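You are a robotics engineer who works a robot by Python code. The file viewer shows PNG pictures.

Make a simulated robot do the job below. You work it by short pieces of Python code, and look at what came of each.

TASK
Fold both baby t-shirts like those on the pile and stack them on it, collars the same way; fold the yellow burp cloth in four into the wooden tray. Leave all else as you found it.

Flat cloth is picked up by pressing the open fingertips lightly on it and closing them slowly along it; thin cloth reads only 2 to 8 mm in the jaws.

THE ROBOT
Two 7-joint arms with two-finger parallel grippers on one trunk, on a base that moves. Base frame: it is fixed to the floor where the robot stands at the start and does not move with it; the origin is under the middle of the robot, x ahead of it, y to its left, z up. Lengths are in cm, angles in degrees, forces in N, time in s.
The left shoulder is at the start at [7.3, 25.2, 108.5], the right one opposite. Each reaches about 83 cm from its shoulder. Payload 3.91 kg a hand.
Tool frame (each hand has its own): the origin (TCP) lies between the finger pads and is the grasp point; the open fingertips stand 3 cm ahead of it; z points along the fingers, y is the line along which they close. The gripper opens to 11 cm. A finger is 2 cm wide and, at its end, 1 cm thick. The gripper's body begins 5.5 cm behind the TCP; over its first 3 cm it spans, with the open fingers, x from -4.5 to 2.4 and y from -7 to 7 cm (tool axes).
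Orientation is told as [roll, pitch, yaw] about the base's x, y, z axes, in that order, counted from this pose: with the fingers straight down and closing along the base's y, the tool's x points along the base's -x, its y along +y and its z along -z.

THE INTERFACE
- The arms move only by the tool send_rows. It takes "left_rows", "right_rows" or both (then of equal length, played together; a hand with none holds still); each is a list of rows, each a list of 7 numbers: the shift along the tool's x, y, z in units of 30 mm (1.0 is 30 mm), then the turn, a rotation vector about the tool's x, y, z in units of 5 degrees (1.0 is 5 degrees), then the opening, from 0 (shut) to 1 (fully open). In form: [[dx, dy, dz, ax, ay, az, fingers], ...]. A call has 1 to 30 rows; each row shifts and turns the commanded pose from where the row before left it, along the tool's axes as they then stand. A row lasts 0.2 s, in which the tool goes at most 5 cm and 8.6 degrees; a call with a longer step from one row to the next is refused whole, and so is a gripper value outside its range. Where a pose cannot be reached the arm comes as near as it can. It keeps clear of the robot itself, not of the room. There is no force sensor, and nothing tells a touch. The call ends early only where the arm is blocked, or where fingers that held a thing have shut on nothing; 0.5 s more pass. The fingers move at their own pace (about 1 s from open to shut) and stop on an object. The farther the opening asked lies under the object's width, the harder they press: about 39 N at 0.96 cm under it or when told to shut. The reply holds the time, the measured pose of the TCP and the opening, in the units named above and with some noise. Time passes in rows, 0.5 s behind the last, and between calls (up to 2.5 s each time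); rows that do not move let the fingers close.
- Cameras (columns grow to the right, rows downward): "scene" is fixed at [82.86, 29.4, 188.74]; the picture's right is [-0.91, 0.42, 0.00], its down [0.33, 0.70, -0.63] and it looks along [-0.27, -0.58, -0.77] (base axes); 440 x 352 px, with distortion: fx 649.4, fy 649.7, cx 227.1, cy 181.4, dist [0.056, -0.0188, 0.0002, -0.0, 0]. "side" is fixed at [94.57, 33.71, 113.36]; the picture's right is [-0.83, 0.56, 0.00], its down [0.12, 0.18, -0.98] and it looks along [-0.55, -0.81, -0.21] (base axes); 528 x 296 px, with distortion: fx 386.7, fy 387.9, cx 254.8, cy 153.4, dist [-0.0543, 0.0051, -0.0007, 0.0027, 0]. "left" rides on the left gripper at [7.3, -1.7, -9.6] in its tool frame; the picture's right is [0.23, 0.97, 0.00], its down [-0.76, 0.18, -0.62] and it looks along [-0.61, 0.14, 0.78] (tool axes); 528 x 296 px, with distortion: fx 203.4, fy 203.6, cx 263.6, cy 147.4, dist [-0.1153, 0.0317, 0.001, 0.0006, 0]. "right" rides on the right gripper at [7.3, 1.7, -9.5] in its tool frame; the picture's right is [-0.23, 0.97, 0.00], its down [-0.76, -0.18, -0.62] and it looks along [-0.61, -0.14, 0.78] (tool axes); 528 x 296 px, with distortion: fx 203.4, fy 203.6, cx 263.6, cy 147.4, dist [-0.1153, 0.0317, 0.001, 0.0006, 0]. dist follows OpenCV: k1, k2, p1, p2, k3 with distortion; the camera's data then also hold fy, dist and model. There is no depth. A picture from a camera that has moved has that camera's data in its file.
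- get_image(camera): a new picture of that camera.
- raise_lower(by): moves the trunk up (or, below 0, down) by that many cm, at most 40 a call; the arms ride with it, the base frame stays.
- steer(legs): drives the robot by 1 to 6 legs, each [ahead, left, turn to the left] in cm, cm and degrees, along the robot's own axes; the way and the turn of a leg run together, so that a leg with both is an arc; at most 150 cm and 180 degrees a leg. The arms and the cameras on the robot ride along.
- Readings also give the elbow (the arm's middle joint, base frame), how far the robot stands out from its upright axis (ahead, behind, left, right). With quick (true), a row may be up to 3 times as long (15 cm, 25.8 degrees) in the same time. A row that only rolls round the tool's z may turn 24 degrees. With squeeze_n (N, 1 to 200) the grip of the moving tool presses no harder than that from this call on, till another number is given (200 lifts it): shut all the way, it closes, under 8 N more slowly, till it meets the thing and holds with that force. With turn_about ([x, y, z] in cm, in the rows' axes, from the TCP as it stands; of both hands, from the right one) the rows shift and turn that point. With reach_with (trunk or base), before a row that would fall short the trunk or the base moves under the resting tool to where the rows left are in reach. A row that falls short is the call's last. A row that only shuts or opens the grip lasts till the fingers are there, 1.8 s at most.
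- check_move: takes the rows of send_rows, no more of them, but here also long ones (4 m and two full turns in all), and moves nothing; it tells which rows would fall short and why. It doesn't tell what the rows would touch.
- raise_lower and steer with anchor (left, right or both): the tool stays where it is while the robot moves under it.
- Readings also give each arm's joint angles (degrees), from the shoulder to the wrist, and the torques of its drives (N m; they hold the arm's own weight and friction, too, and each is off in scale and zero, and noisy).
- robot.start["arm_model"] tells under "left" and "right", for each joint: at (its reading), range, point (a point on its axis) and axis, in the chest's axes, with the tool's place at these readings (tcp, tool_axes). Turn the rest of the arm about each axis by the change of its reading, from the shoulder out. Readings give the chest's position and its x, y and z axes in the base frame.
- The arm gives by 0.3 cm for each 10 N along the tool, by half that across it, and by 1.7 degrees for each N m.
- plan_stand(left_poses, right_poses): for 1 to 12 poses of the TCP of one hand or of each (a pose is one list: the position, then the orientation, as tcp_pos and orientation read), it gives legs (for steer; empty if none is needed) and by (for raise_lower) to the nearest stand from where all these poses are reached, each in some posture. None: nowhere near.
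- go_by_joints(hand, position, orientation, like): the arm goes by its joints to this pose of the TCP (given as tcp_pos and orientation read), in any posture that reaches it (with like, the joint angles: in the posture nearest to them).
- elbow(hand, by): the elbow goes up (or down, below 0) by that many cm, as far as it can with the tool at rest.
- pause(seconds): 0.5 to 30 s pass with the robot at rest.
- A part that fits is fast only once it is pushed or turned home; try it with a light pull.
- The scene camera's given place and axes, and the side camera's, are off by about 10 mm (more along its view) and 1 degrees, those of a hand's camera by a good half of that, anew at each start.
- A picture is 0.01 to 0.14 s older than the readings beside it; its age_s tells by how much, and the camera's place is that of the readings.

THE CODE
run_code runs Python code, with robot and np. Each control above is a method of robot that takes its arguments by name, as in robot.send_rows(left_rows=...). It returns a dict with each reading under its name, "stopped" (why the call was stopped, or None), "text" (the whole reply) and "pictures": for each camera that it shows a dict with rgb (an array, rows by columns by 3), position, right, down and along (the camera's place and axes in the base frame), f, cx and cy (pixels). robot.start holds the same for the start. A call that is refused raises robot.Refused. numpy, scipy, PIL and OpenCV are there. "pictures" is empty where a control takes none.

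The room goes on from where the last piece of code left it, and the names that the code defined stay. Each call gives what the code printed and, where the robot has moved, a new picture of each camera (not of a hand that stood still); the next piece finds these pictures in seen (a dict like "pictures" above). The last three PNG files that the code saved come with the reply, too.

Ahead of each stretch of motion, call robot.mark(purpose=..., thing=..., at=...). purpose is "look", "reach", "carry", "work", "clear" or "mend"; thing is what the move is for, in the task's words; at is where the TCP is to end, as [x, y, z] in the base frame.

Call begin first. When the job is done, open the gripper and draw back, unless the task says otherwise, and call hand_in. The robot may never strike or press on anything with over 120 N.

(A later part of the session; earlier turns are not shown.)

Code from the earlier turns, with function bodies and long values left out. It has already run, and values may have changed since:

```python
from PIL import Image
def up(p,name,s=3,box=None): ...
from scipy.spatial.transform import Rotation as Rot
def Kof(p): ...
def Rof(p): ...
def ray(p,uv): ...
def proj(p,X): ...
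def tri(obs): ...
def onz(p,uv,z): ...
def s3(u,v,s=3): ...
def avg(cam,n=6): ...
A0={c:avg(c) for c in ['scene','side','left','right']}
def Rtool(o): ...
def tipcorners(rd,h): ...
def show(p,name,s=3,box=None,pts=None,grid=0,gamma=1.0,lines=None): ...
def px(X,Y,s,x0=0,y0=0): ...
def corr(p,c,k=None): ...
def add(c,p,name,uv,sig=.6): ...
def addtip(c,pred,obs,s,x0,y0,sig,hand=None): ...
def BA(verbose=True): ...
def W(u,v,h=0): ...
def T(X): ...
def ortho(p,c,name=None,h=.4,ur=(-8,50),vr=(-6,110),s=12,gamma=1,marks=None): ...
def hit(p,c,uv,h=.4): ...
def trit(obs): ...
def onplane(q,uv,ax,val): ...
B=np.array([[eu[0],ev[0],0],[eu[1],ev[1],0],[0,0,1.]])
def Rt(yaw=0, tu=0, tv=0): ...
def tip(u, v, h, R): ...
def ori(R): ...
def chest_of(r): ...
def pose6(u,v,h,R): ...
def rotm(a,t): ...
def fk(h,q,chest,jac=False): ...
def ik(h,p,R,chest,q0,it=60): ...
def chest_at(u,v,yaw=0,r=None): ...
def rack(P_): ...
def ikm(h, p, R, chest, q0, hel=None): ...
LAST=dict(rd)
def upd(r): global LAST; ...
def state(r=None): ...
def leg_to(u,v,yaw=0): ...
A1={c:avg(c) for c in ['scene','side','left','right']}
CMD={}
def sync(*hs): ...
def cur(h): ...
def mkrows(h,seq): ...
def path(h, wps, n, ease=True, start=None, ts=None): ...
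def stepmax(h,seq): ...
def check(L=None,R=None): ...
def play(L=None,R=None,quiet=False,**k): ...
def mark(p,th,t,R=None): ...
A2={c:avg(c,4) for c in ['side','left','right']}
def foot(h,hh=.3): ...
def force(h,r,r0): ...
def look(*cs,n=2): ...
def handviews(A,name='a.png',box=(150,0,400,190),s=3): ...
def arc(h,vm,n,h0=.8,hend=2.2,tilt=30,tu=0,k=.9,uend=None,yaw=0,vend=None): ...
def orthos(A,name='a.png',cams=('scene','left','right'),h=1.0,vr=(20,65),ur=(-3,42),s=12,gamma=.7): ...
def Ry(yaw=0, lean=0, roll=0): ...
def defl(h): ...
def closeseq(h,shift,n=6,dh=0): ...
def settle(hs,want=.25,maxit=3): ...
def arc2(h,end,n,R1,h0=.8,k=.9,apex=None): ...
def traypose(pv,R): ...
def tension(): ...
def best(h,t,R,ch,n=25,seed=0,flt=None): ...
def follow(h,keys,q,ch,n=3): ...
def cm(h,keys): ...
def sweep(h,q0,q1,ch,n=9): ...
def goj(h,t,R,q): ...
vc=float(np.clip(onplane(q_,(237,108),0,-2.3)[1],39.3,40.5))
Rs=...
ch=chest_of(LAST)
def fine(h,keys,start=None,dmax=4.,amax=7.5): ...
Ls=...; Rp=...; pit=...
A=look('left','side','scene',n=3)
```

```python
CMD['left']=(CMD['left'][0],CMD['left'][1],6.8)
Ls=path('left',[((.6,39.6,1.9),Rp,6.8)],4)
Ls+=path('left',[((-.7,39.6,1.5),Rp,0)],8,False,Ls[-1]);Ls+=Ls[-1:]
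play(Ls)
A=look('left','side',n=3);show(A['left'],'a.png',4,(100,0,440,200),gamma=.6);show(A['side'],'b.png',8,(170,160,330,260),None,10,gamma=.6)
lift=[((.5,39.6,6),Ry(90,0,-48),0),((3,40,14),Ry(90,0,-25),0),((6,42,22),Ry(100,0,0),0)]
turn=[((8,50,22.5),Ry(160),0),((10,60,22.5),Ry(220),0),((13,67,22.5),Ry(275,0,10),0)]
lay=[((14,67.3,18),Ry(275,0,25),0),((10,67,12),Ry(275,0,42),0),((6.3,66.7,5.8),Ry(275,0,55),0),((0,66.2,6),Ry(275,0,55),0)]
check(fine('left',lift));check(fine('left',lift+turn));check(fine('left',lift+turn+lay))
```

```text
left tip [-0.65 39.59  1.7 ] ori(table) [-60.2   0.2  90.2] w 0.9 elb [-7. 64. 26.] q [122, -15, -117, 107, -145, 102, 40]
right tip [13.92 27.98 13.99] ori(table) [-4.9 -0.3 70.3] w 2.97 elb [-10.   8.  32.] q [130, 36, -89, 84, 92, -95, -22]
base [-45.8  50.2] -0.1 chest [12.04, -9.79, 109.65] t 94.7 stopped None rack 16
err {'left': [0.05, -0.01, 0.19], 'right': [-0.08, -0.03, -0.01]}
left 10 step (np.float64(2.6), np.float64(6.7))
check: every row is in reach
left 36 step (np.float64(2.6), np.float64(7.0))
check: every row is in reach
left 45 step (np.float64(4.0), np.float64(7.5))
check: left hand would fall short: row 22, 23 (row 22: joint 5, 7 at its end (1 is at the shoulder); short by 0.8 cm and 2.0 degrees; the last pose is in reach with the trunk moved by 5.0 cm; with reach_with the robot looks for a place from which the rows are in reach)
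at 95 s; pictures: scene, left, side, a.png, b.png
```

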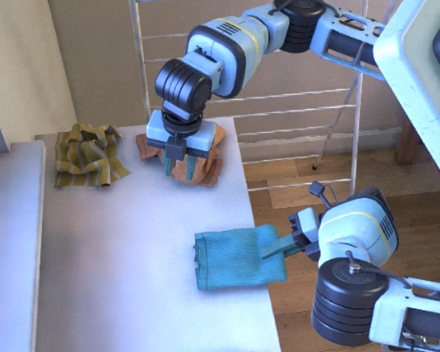

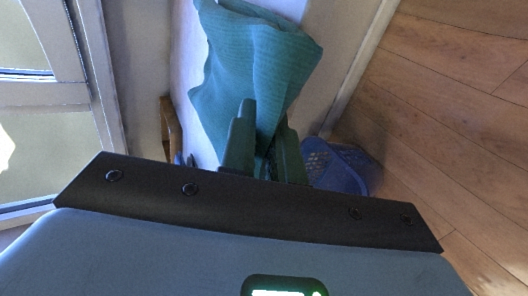

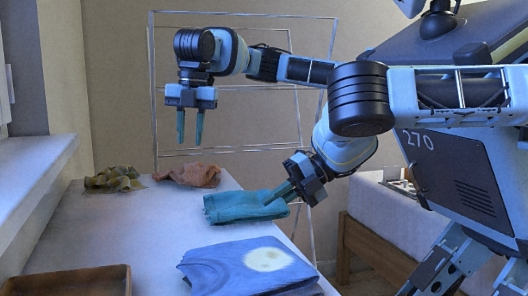

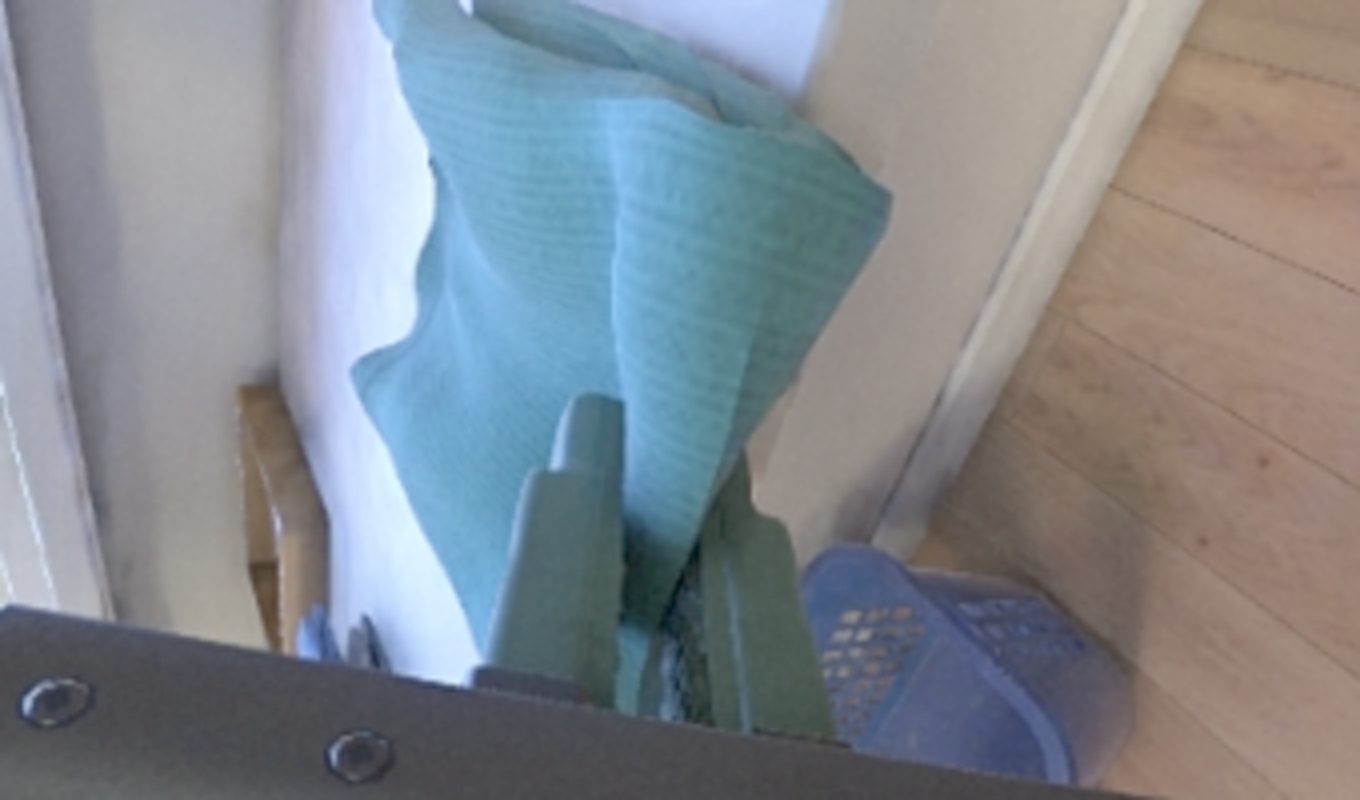

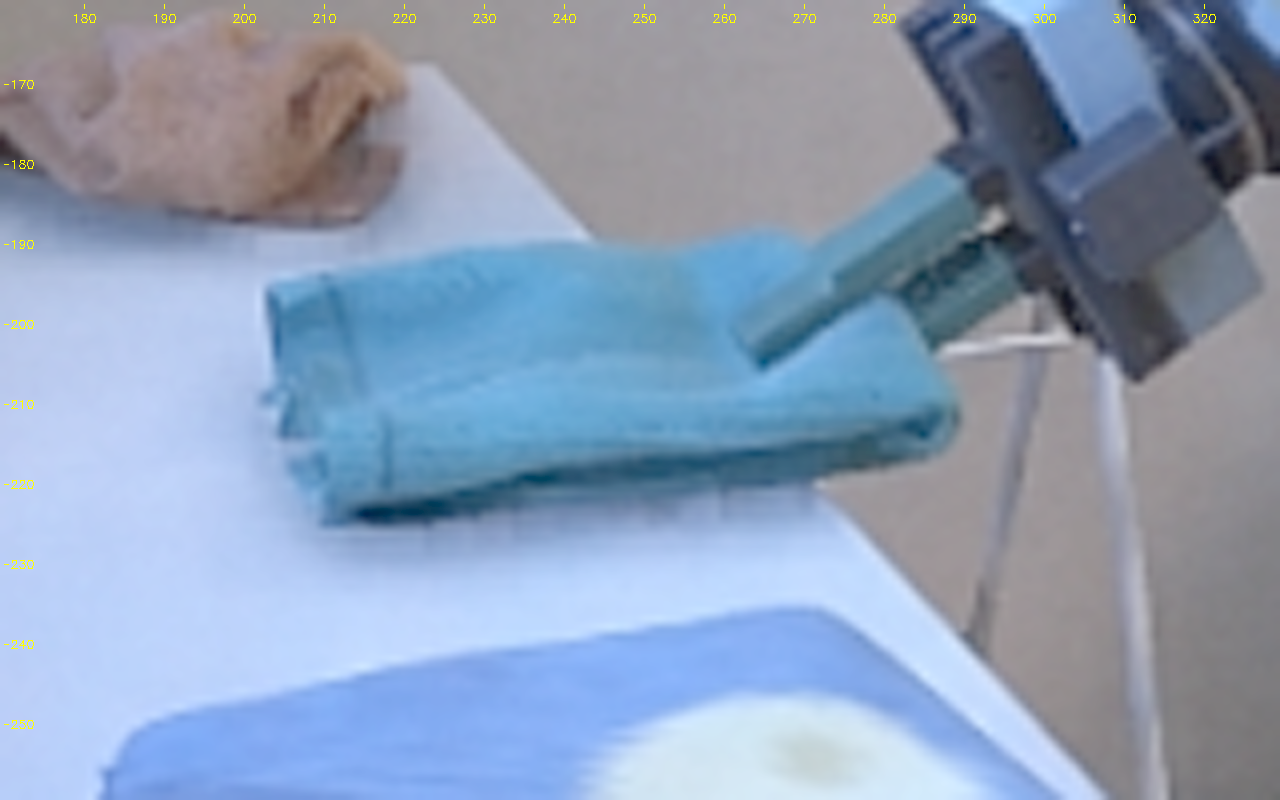

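```python
ks=[((.8,39.6,6.5),Ry(90,0,-47),0),((3.5,41,14),Ry(92,0,-24),0),((6,46,20.5),Ry(115,0,-4),0),((9,55,21.5),Ry(180),0),((12,63,21.5),Ry(235,0,3),0),((13.5,67.4,21),Ry(275,0,15),0)]
Ls=path('left',ks,40);print(stepmax('left',Ls))
if check(Ls[:30]) and check(Ls):
    mark('carry','teal baby t-shirt',Ls[-1][0],Ls[-1][1]);play(Ls)
    A=look('left','side','scene',n=3);show(A['left'],'a.png',3,None,gamma=.6);show(A['side'],'b.png',5,(120,100,360,296),None,10,gamma=.6)
```

```text
(np.float64(2.1), np.float64(7.1))
left 30 step (np.float64(2.1), np.float64(7.1))
check: every row is in reach
left 40 step (np.float64(2.1), np.float64(7.1))
check: every row is in reach
left tip [13.48 67.33 21.01] ori(table) [ 15.   -0.1 -85. ] w 0.83 elb [-11.  91.  38.] q [141, 33, -94, 90, -86, 90, 152]
right tip [13.93 27.99 13.99] ori(table) [-4.8 -0.3 70.3] w 2.97 elb [-10.   8.  32.] q [130, 36, -89, 84, 92, -95, -22]
base [-45.8  50.2] -0.1 chest [12.05, -9.79, 109.67] t 103.8 stopped None rack 16
err {'left': [-0.02, -0.06, 0.01], 'right': [-0.07, -0.03, -0.01]}
at 104 s; pictures: scene, left, side, a.png, b.png
```

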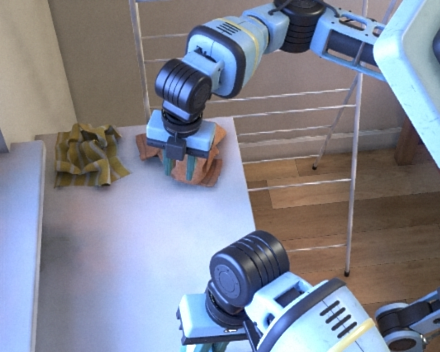

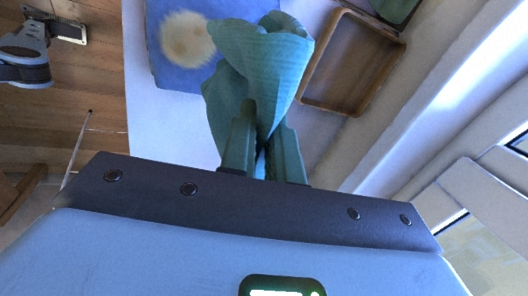

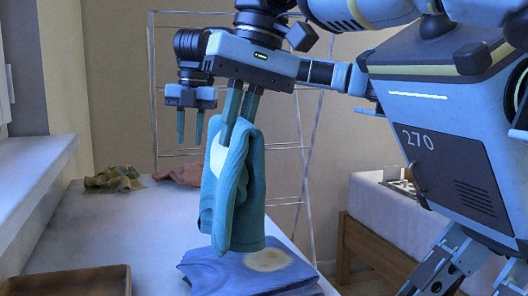

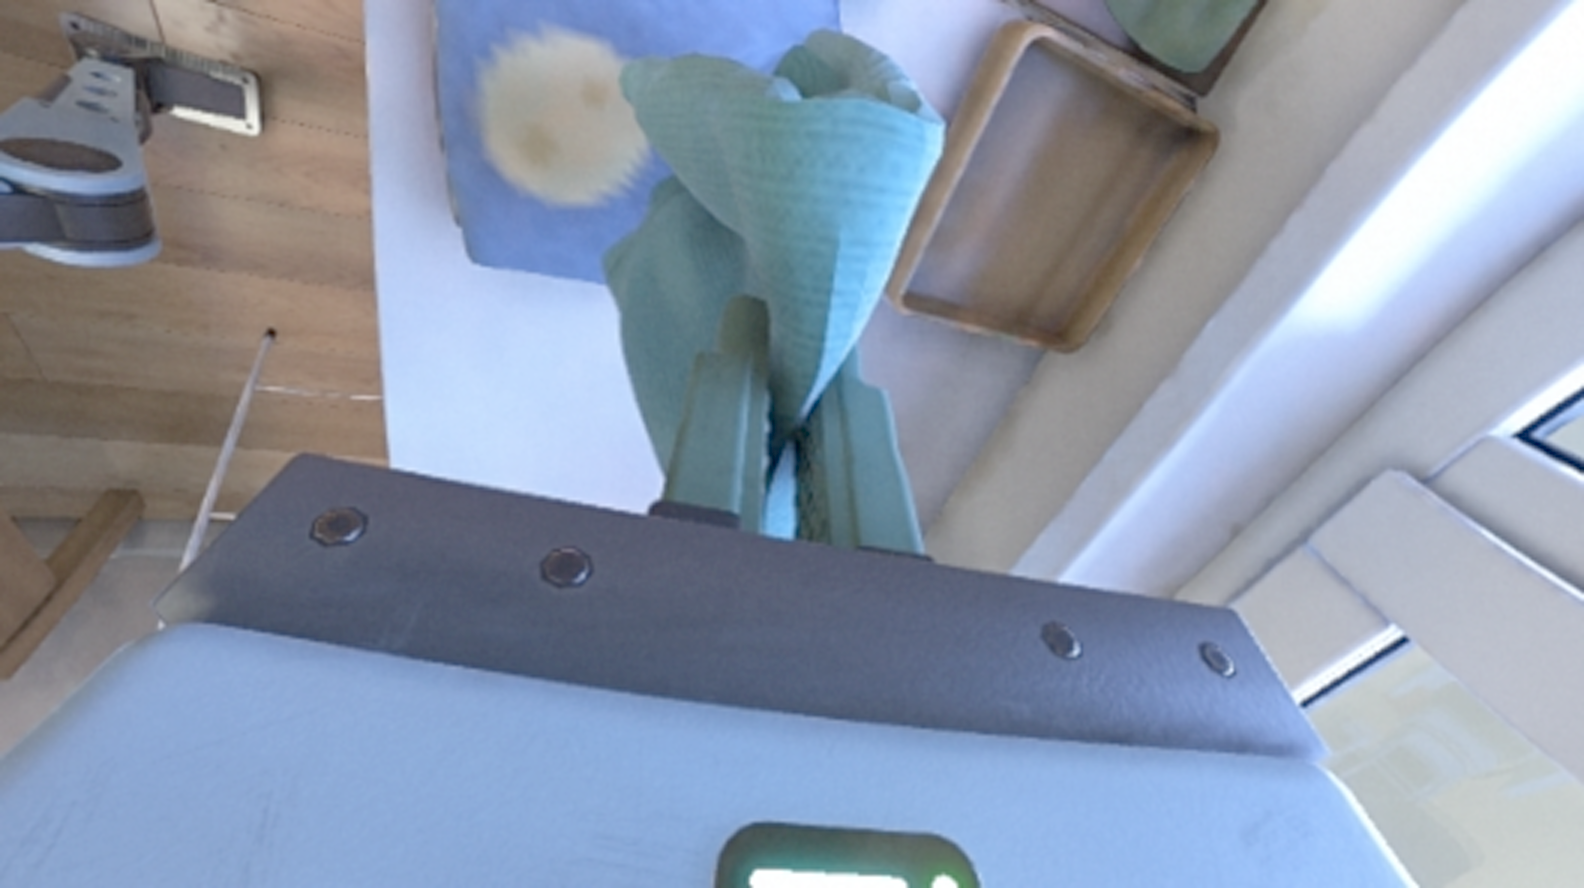

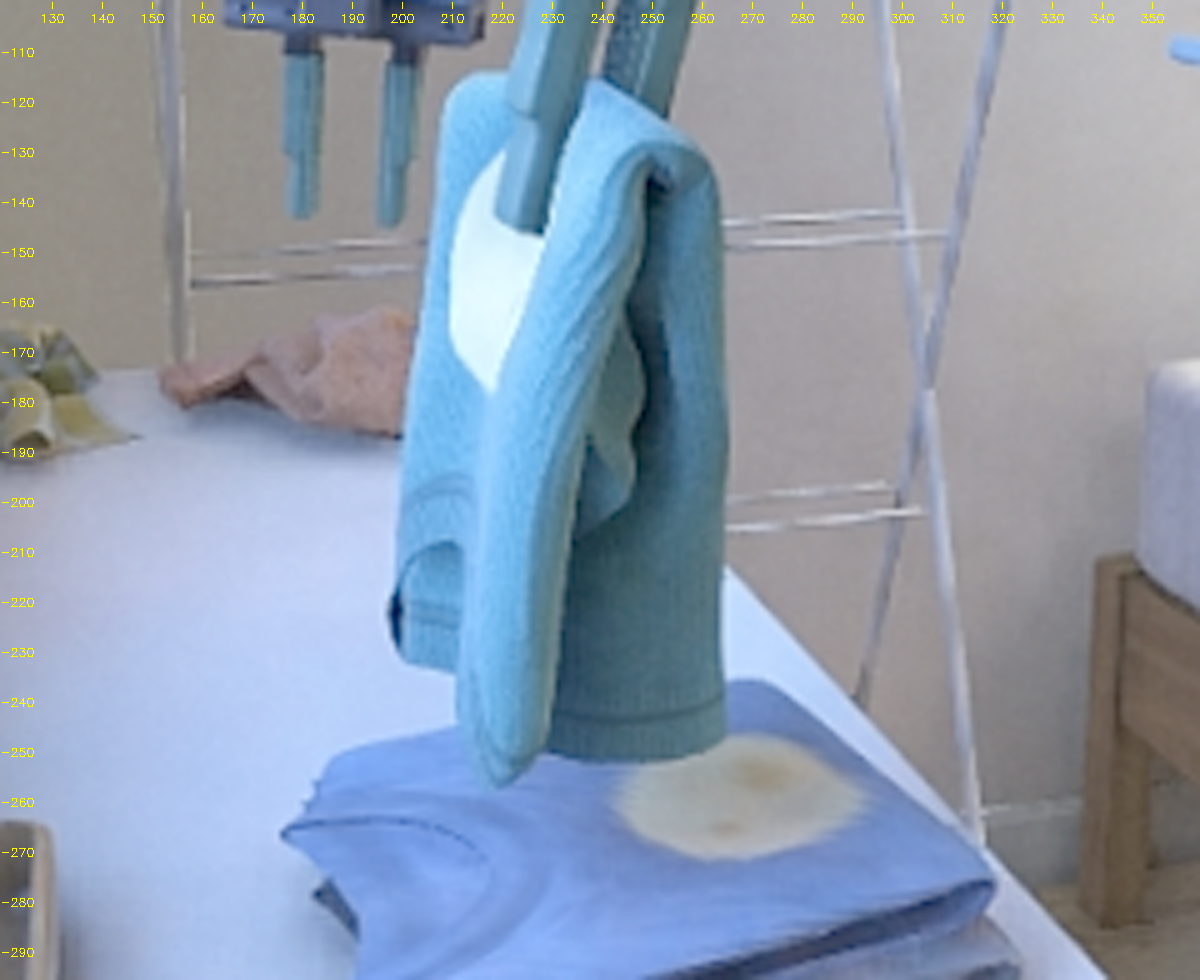

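```python
def layk(pe): return [((20.3,68,19.5),Ry(275,0,18),0),((20.5,68,16.8),Ry(275,0,22),0),((17,67.7,14.6),Ry(275,0,28),0),((12.5,67.3,11.2),Ry(275,0,(28+pe)/2),0),((9,67,7.9),Ry(275,0,pe-2),0),((7.3,66.8,5.9),Ry(275,0,pe),0)]
for pe in(50,45,40,35):
    Ls=path('left',layk(pe),24)
    if check(Ls+path('left',[((2.5,66.4,6.2),Ry(275,0,pe),2)],3,start=Ls[-1])): break
print(pe)
mark('carry','teal baby t-shirt',Ls[-1][0],Ls[-1][1]);play(Ls[:13])
A=look('left','side',n=3);show(A['side'],'b.png',5,(100,130,360,296),None,10,gamma=.6)
```

```text
left 27 step (np.float64(2.0), np.float64(2.7))
check: every row is in reach
50
left tip [16.16 67.53 14.06] ori(table) [ 29.7   0.  -85.2] w 0.83 elb [-11.  93.  35.] q [137, 36, -102, 102, -106, 76, 163]
right tip [13.93 27.98 13.99] ori(table) [-4.8 -0.3 70.3] w 2.97 elb [-10.   8.  32.] q [130, 36, -89, 84, 92, -95, -22]
base [-45.8  50.2] -0.1 chest [12.06, -9.82, 109.52] t 107.4 stopped None rack 16
err {'left': [0.02, -0.09, 0.06], 'right': [-0.06, -0.04, -0.01]}
at 108 s; pictures: scene, left, side, b.png
```

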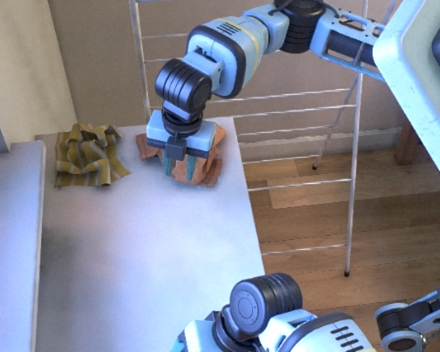

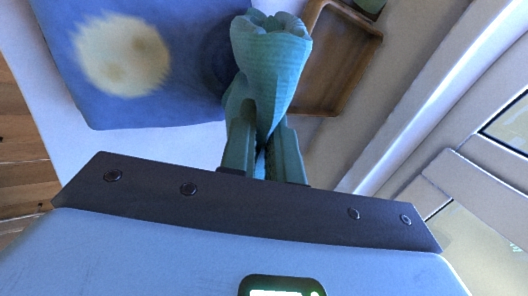

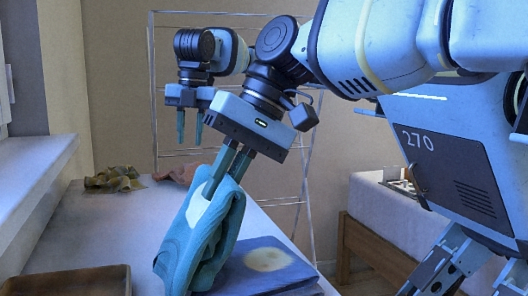

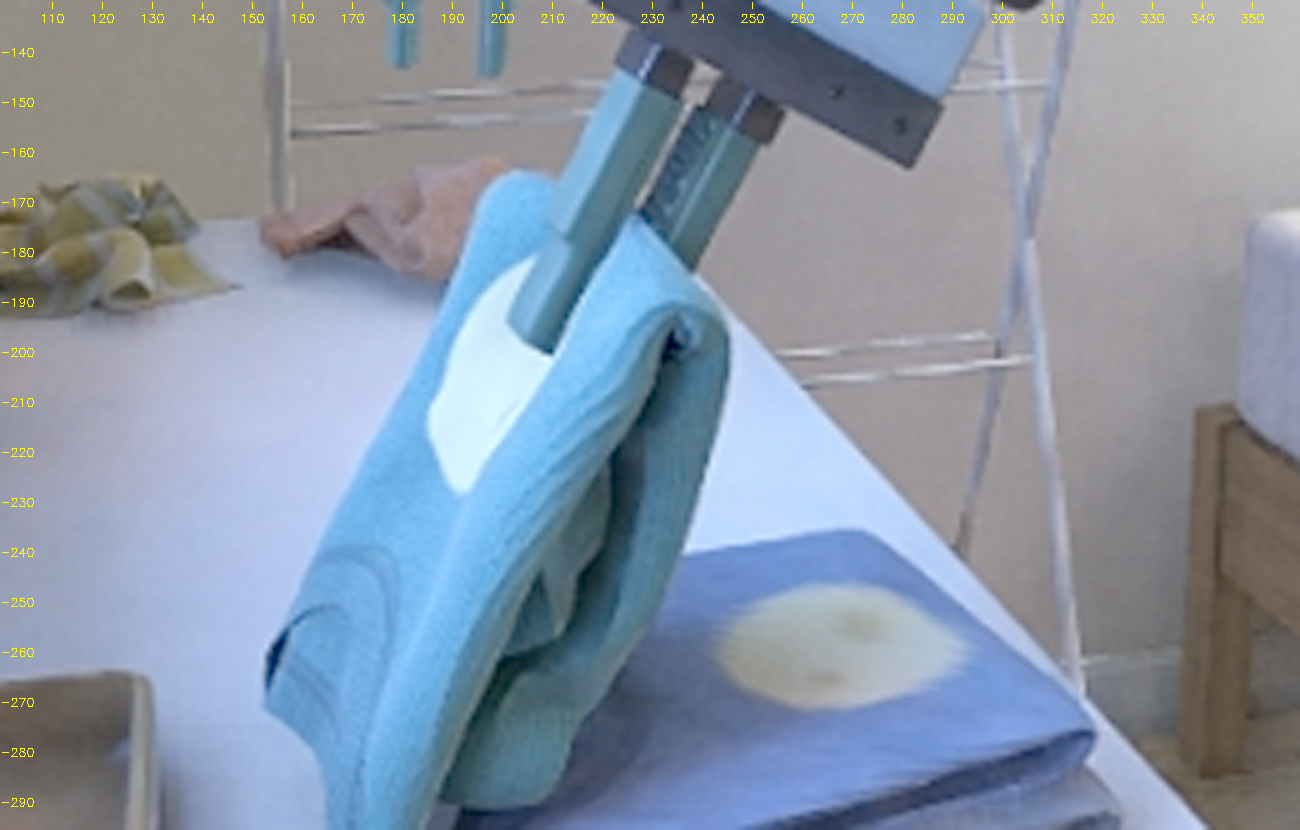

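```python
play(Ls[13:])
A=look('left','side',n=3);show(A['side'],'b.png',6,(130,170,360,296),None,10,gamma=.6);show(A['left'],'a.png',3,None,gamma=.6)
```

```text
left tip [ 7.39 66.71  6.08] ori(table) [ 50.2  -0.1 -85.1] w 0.84 elb [-14.  95.  16.] q [93, 42, -75, 132, -159, 97, 172]
right tip [13.91 27.96 13.97] ori(table) [-4.8 -0.3 70.3] w 2.97 elb [-10.   8.  32.] q [130, 36, -89, 84, 92, -95, -22]
base [-45.8  50.2] -0.1 chest [12.05, -9.82, 109.56] t 110.2 stopped None rack 16
err {'left': [0.09, -0.08, 0.17], 'right': [-0.09, -0.06, -0.03]}
at 110 s; pictures: scene, left, side, b.png, a.png
```

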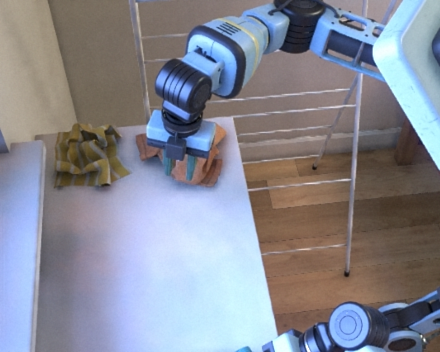

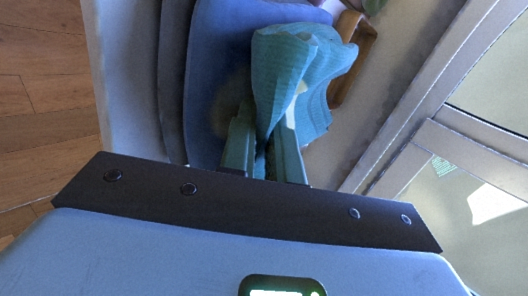

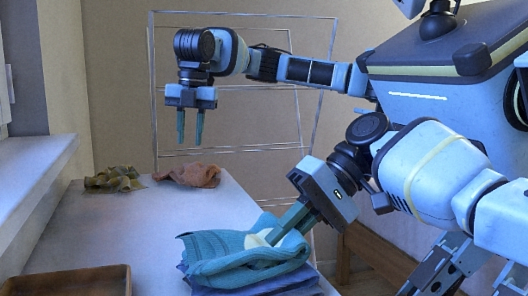

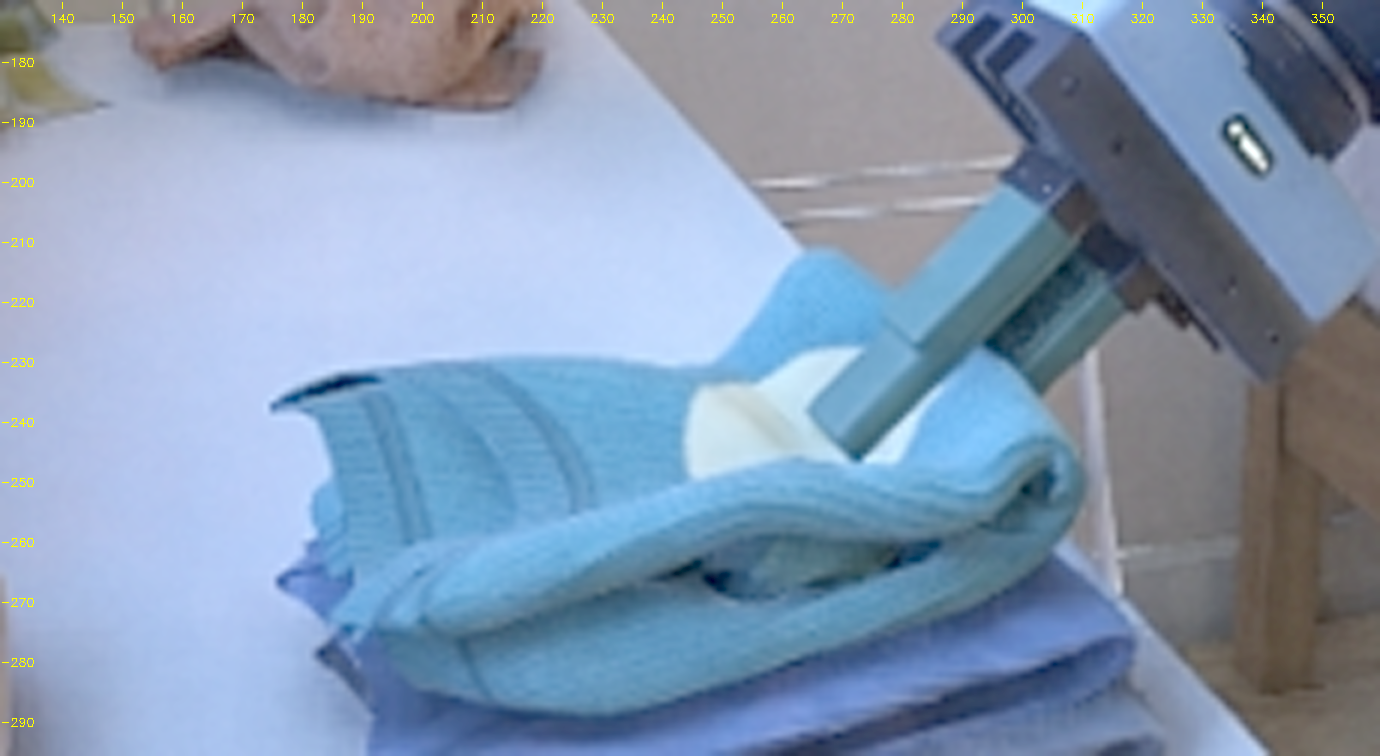

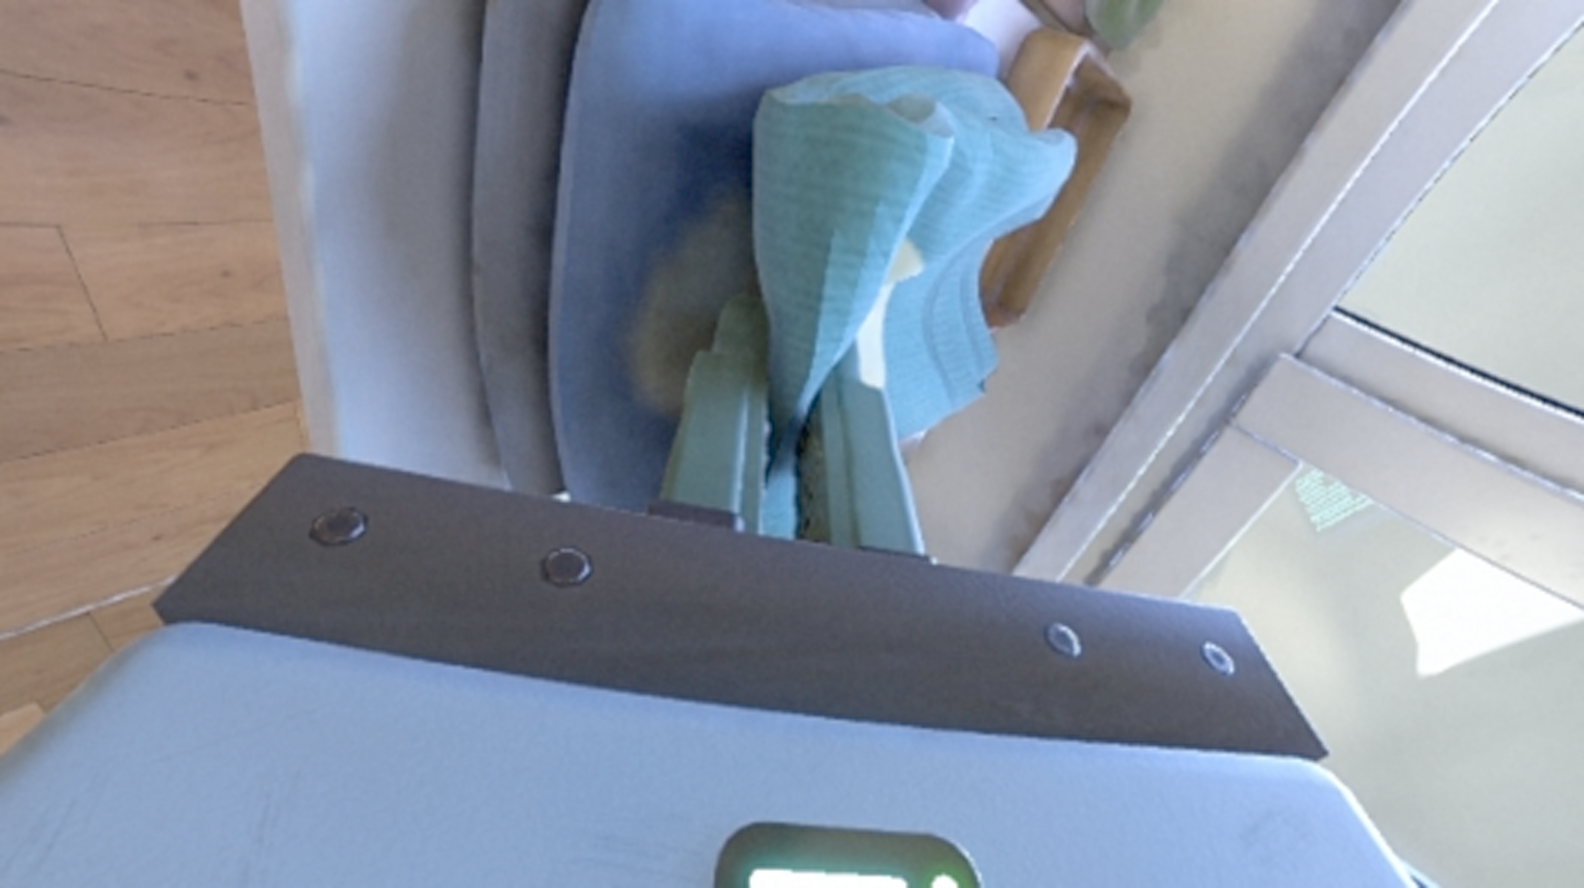

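```python
R5=cur('left')[1]
Ls=path('left',[((6.8,66.7,5.9),R5,0)],2);Ls+=path('left',[((7.4,66.8,6.7),R5,2.8)],4,False,Ls[-1]);Ls+=path('left',[((2.5,66.4,6.8),Ry(275,0,48),2.8),((-1,66,10),Ry(265,0,35),2.8),((0,67,17),Ry(225,0,10),3.4)],16,True,Ls[-1],ts=[0,5,9,16])
if check(Ls):
    mark('clear','teal baby t-shirt',Ls[-1][0],Ls[-1][1]);play(Ls)
    A=look('left','side','scene','right',n=4);show(A['side'],'b.png',6,(130,170,360,296),None,10,gamma=.6);show(A['left'],'a.png',3,None,gamma=.6)
```

```text
left 22 step (np.float64(1.7), np.float64(8.2))
check: every row is in reach
left tip [ 0.11 66.89 17.04] ori(table) [  10.2    0.  -135. ] w 3.36 elb [-13.  97.  27.] q [118, 44, -66, 118, -86, 102, 119]
right tip [13.91 27.97 13.97] ori(table) [-4.8 -0.3 70.3] w 2.97 elb [-10.   8.  32.] q [130, 36, -89, 84, 92, -95, -22]
base [-45.8  50.2] -0.1 chest [12.05, -9.81, 109.6] t 115.6 stopped None rack 16
err {'left': [0.11, -0.1, 0.04], 'right': [-0.08, -0.05, -0.03]}
at 116 s; pictures: scene, left, side, b.png, a.png
```

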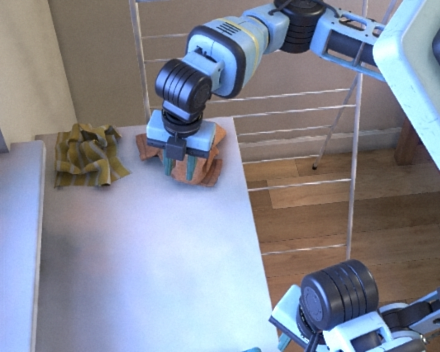

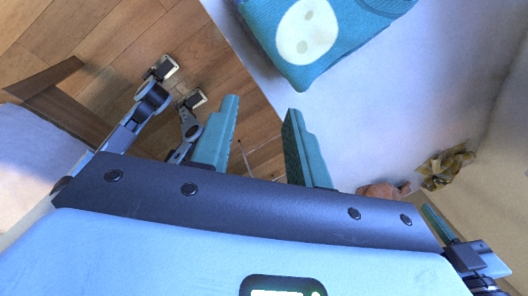

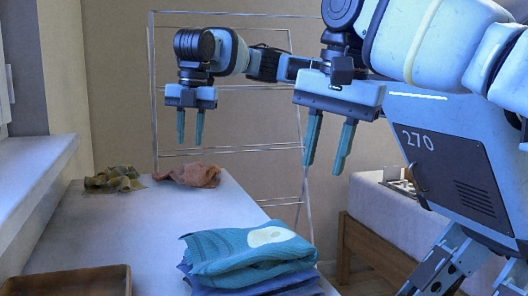

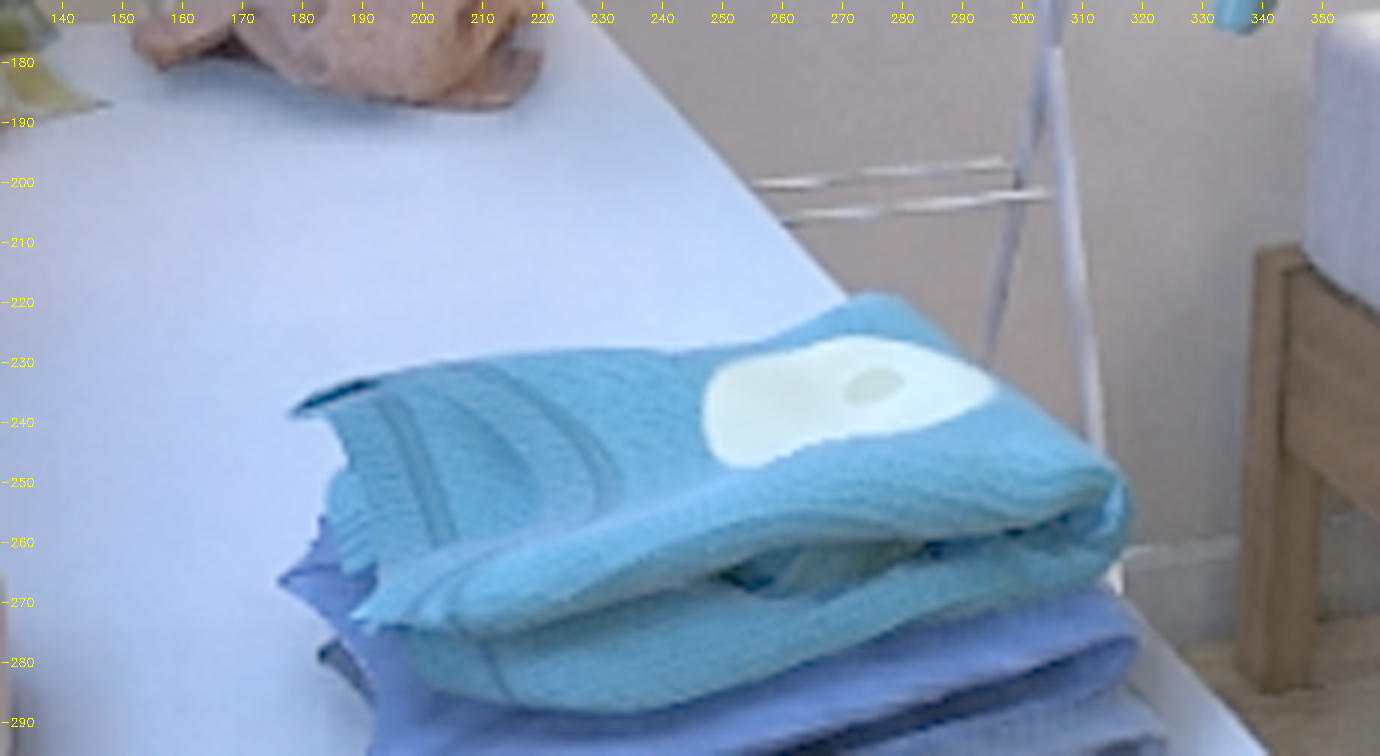

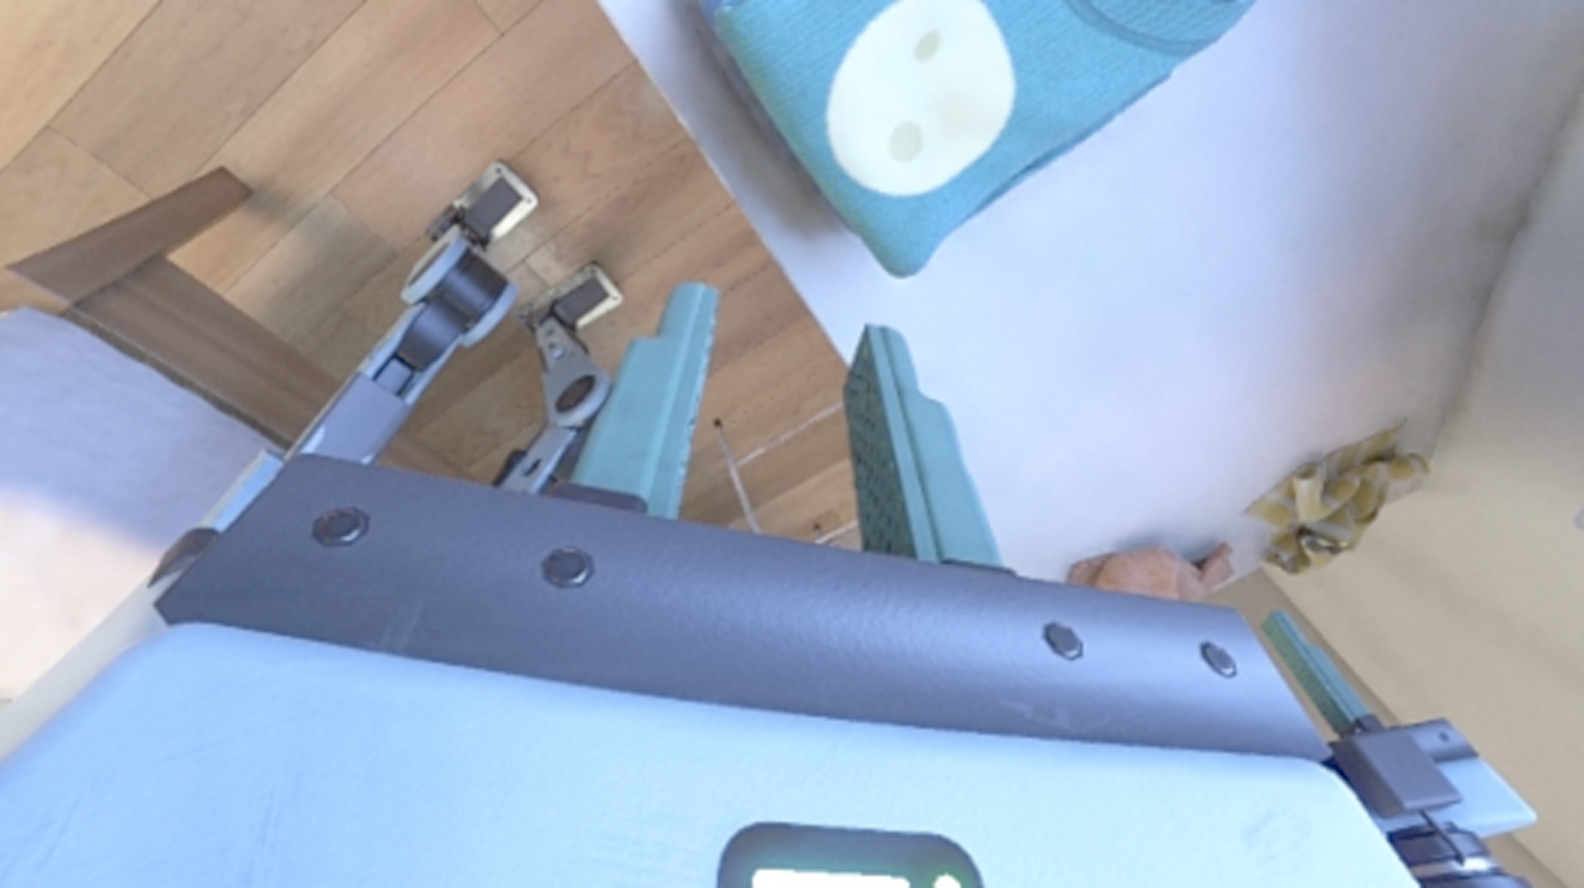

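```python
A3=A
a=show(A0['scene'],'a.png',13,(128,110,232,195),None,10,gamma=.7)
b=show(A0['right'],None,7,(125,90,260,185),None,10,gamma=.7)
c=show(A2['left'],None,4,(0,25,180,210),None,20,gamma=.55)
d=show(A2['right'],None,5,(0,0,130,133),None,20,gamma=.55)
def hcat(ims,name):
    H=max(i.shape[0] for i in ims);Image.fromarray(np.hstack([np.pad(i,((0,H-i.shape[0]),(0,4),(0,0))) for i in ims])).save(name)
hcat([b,d],'b.png');hcat([c,show(A0['side'],None,11,(145,155,230,195),None,10,gamma=.7)],'c.png')
```

```text
at 116 s; pictures: a.png, b.png, c.png
```

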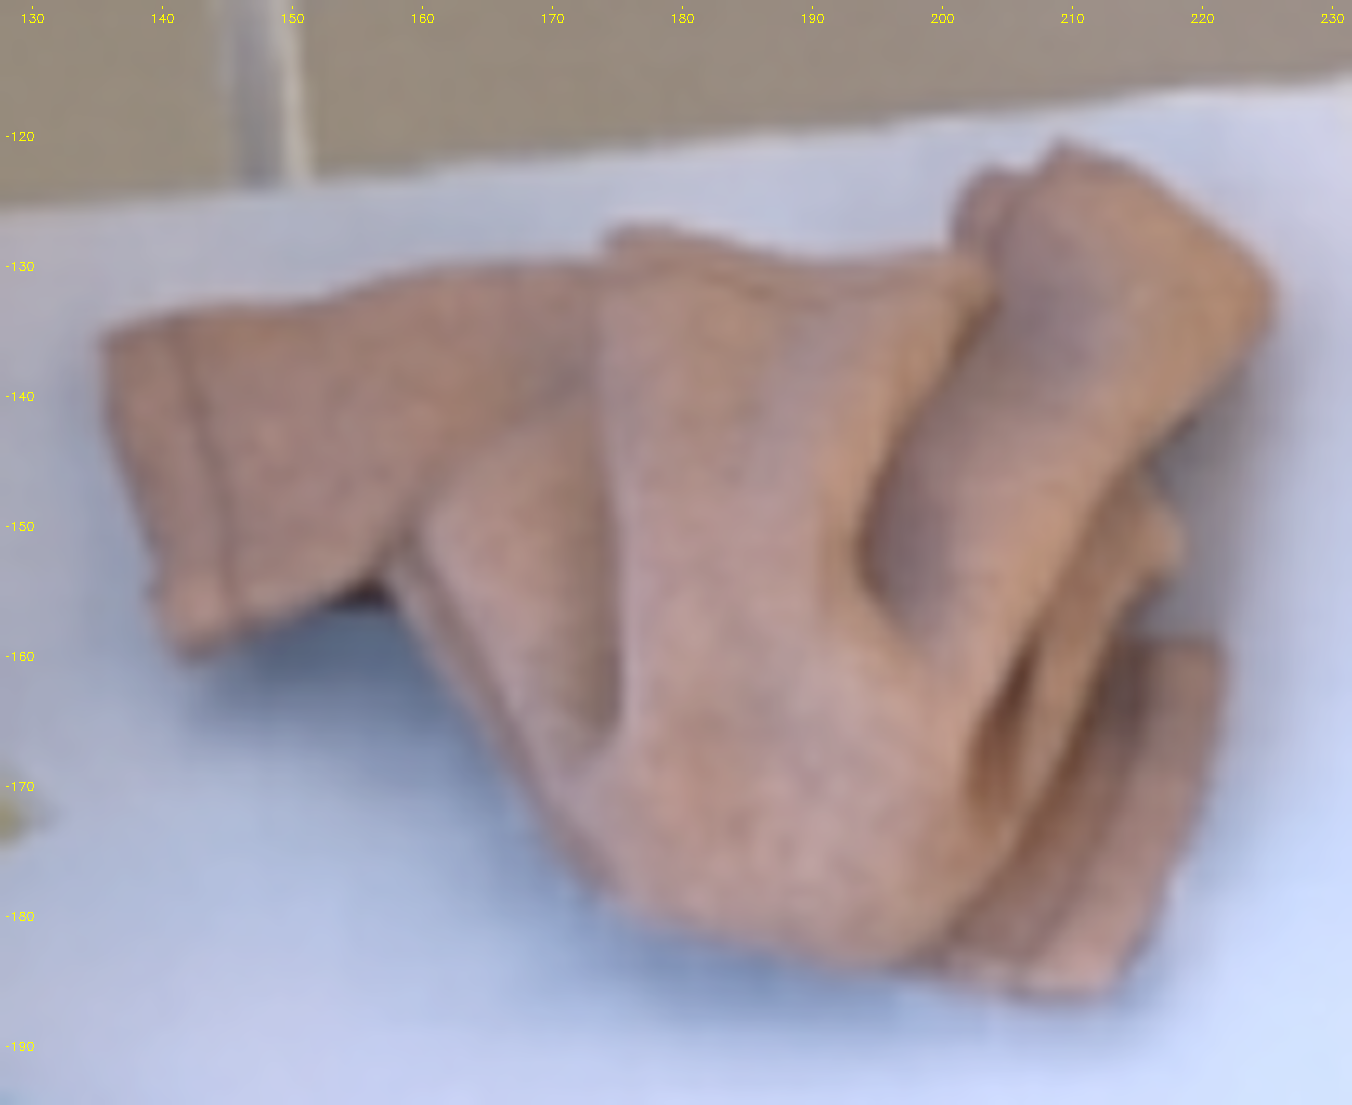

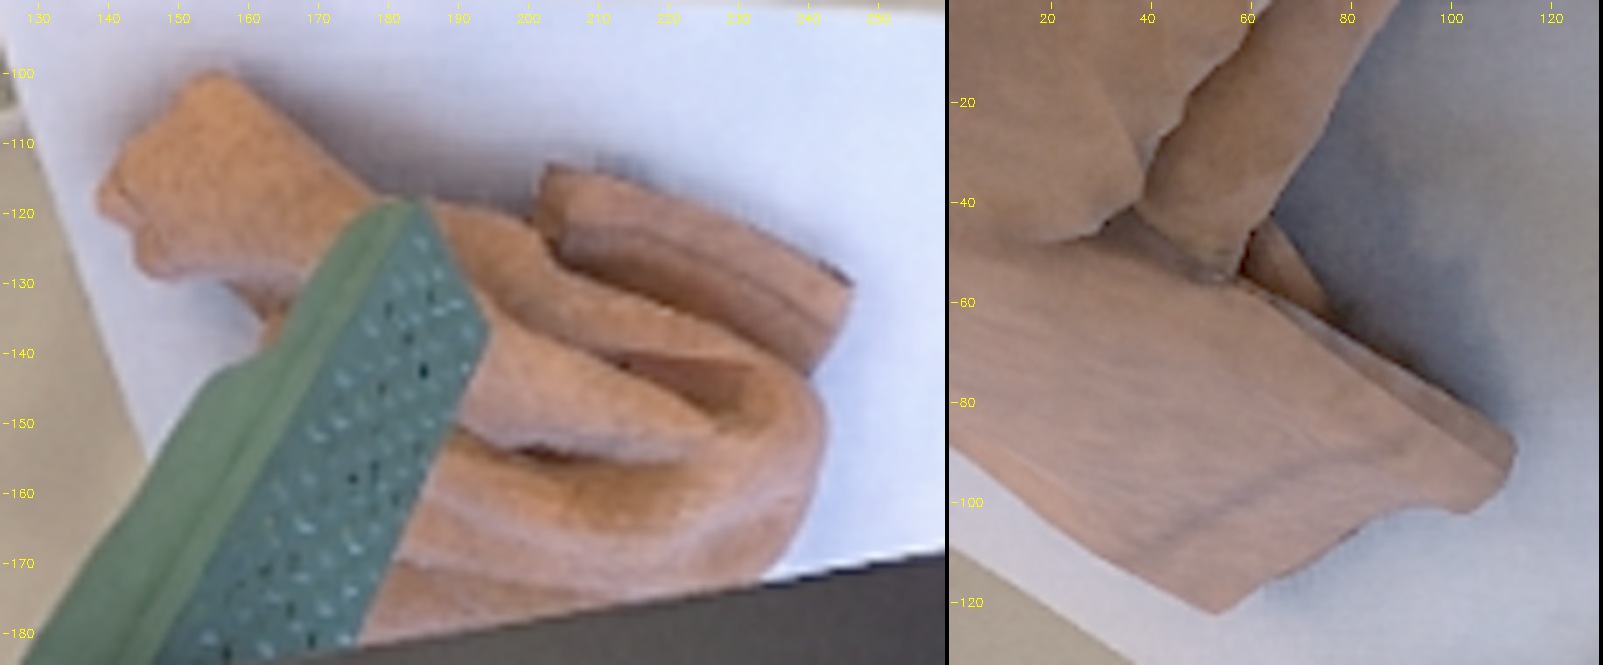

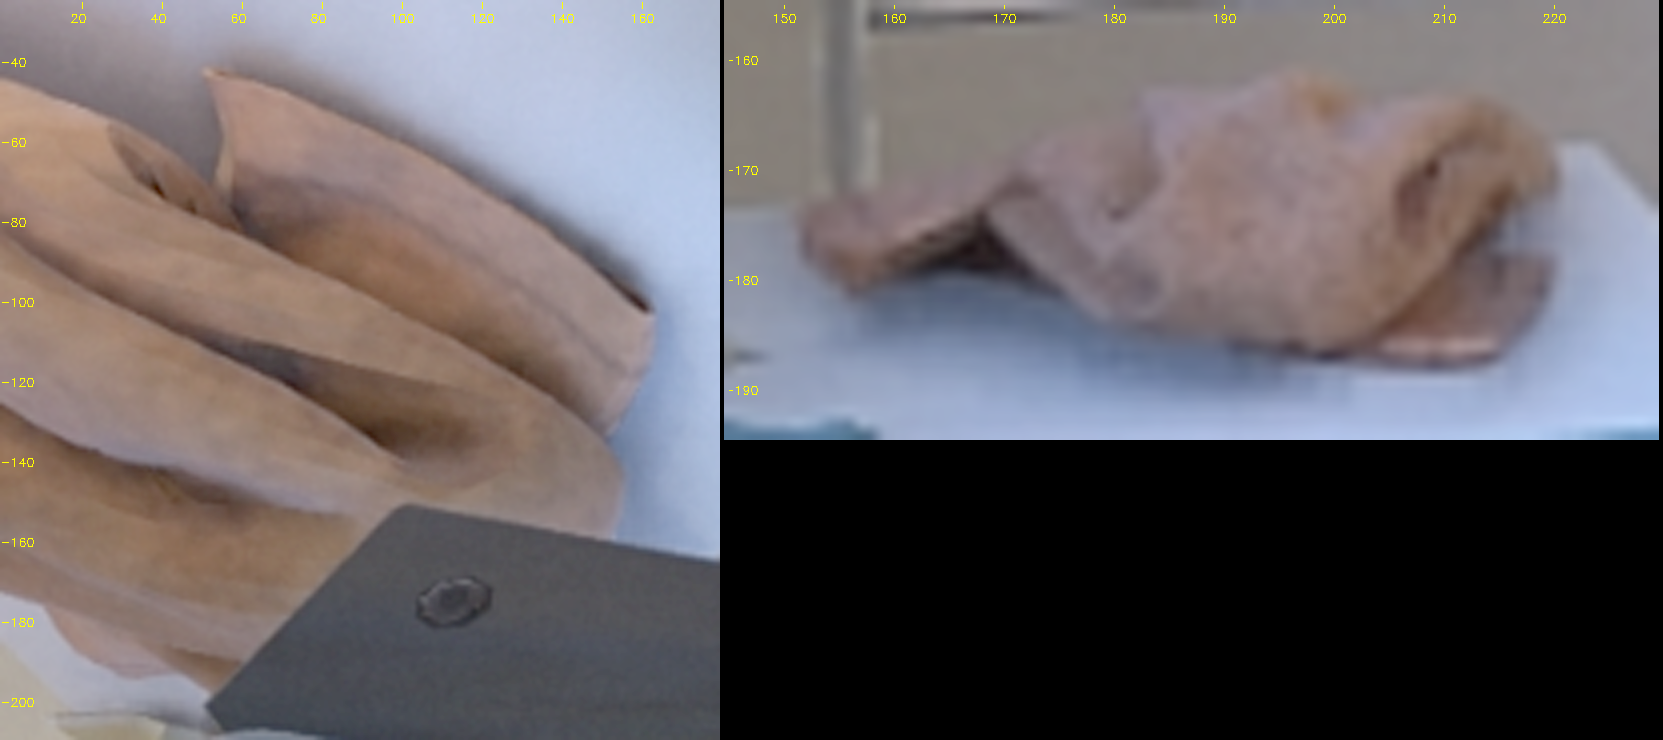

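```python
print('A right corner',trit([(A0['scene'],'scene',(135.5,136)),(A0['side'],'side',(151.5,174)),(A1['right'],'right',px(408,207,3)),(A2['right'],'right',(53,122))]))
print('A left corner',trit([(A0['scene'],'scene',(141.5,160)),(A0['side'],'side',(156,181)),(A1['right'],'right',px(538,148,3)),(A2['right'],'right',(112,92))]))
print('B right corner',trit([(A0['scene'],'scene',(221.5,159)),(A0['side'],'side',(220,178)),(A0['right'],'right',(203,113)),(A2['left'],'left',(51,42))]))
print('B left corner',trit([(A0['scene'],'scene',(213,186)),(A0['side'],'side',(215,187)),(A0['right'],'right',(246.5,130)),(A2['left'],'left',(163,103))]))
print('top',trit([(A0['scene'],'scene',(174.5,128)),(A0['side'],'side',(182.5,163))]),trit([(A0['scene'],'scene',(203,131)),(A0['side'],'side',(197,161.5))]))
RA=Ry(90,10,0);RB=Ry(70,-28,0)
print(B.T@RA[:,2],B.T@RB[:,2])
```

```text
A right corner (array([22.6,  4.1,  0.8]), [0.07, 0.05, 0.06, 0.12])
A left corner (array([21.7, 11.7,  0.9]), [0.16, 0.04, 0.22, 0.16])
B right corner (array([ 4.2, 13.1,  0.6]), [0.16, 0.04, 0.08, 0.18])
B left corner (array([ 7.1, 20.6,  0.6]), [0.01, 0.02, 0.02, 0.03])
top (array([13.8,  5.7,  3.9]), [0.04, 0.04]) (array([8.7, 7.7, 4.4]), [1.04, 1.04])
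[ 4.44841468e-17  1.73648178e-01 -9.84807753e-01] [-0.16056873 -0.44115896 -0.88294759]
at 116 s; pictures: none, as the robot has not moved
```

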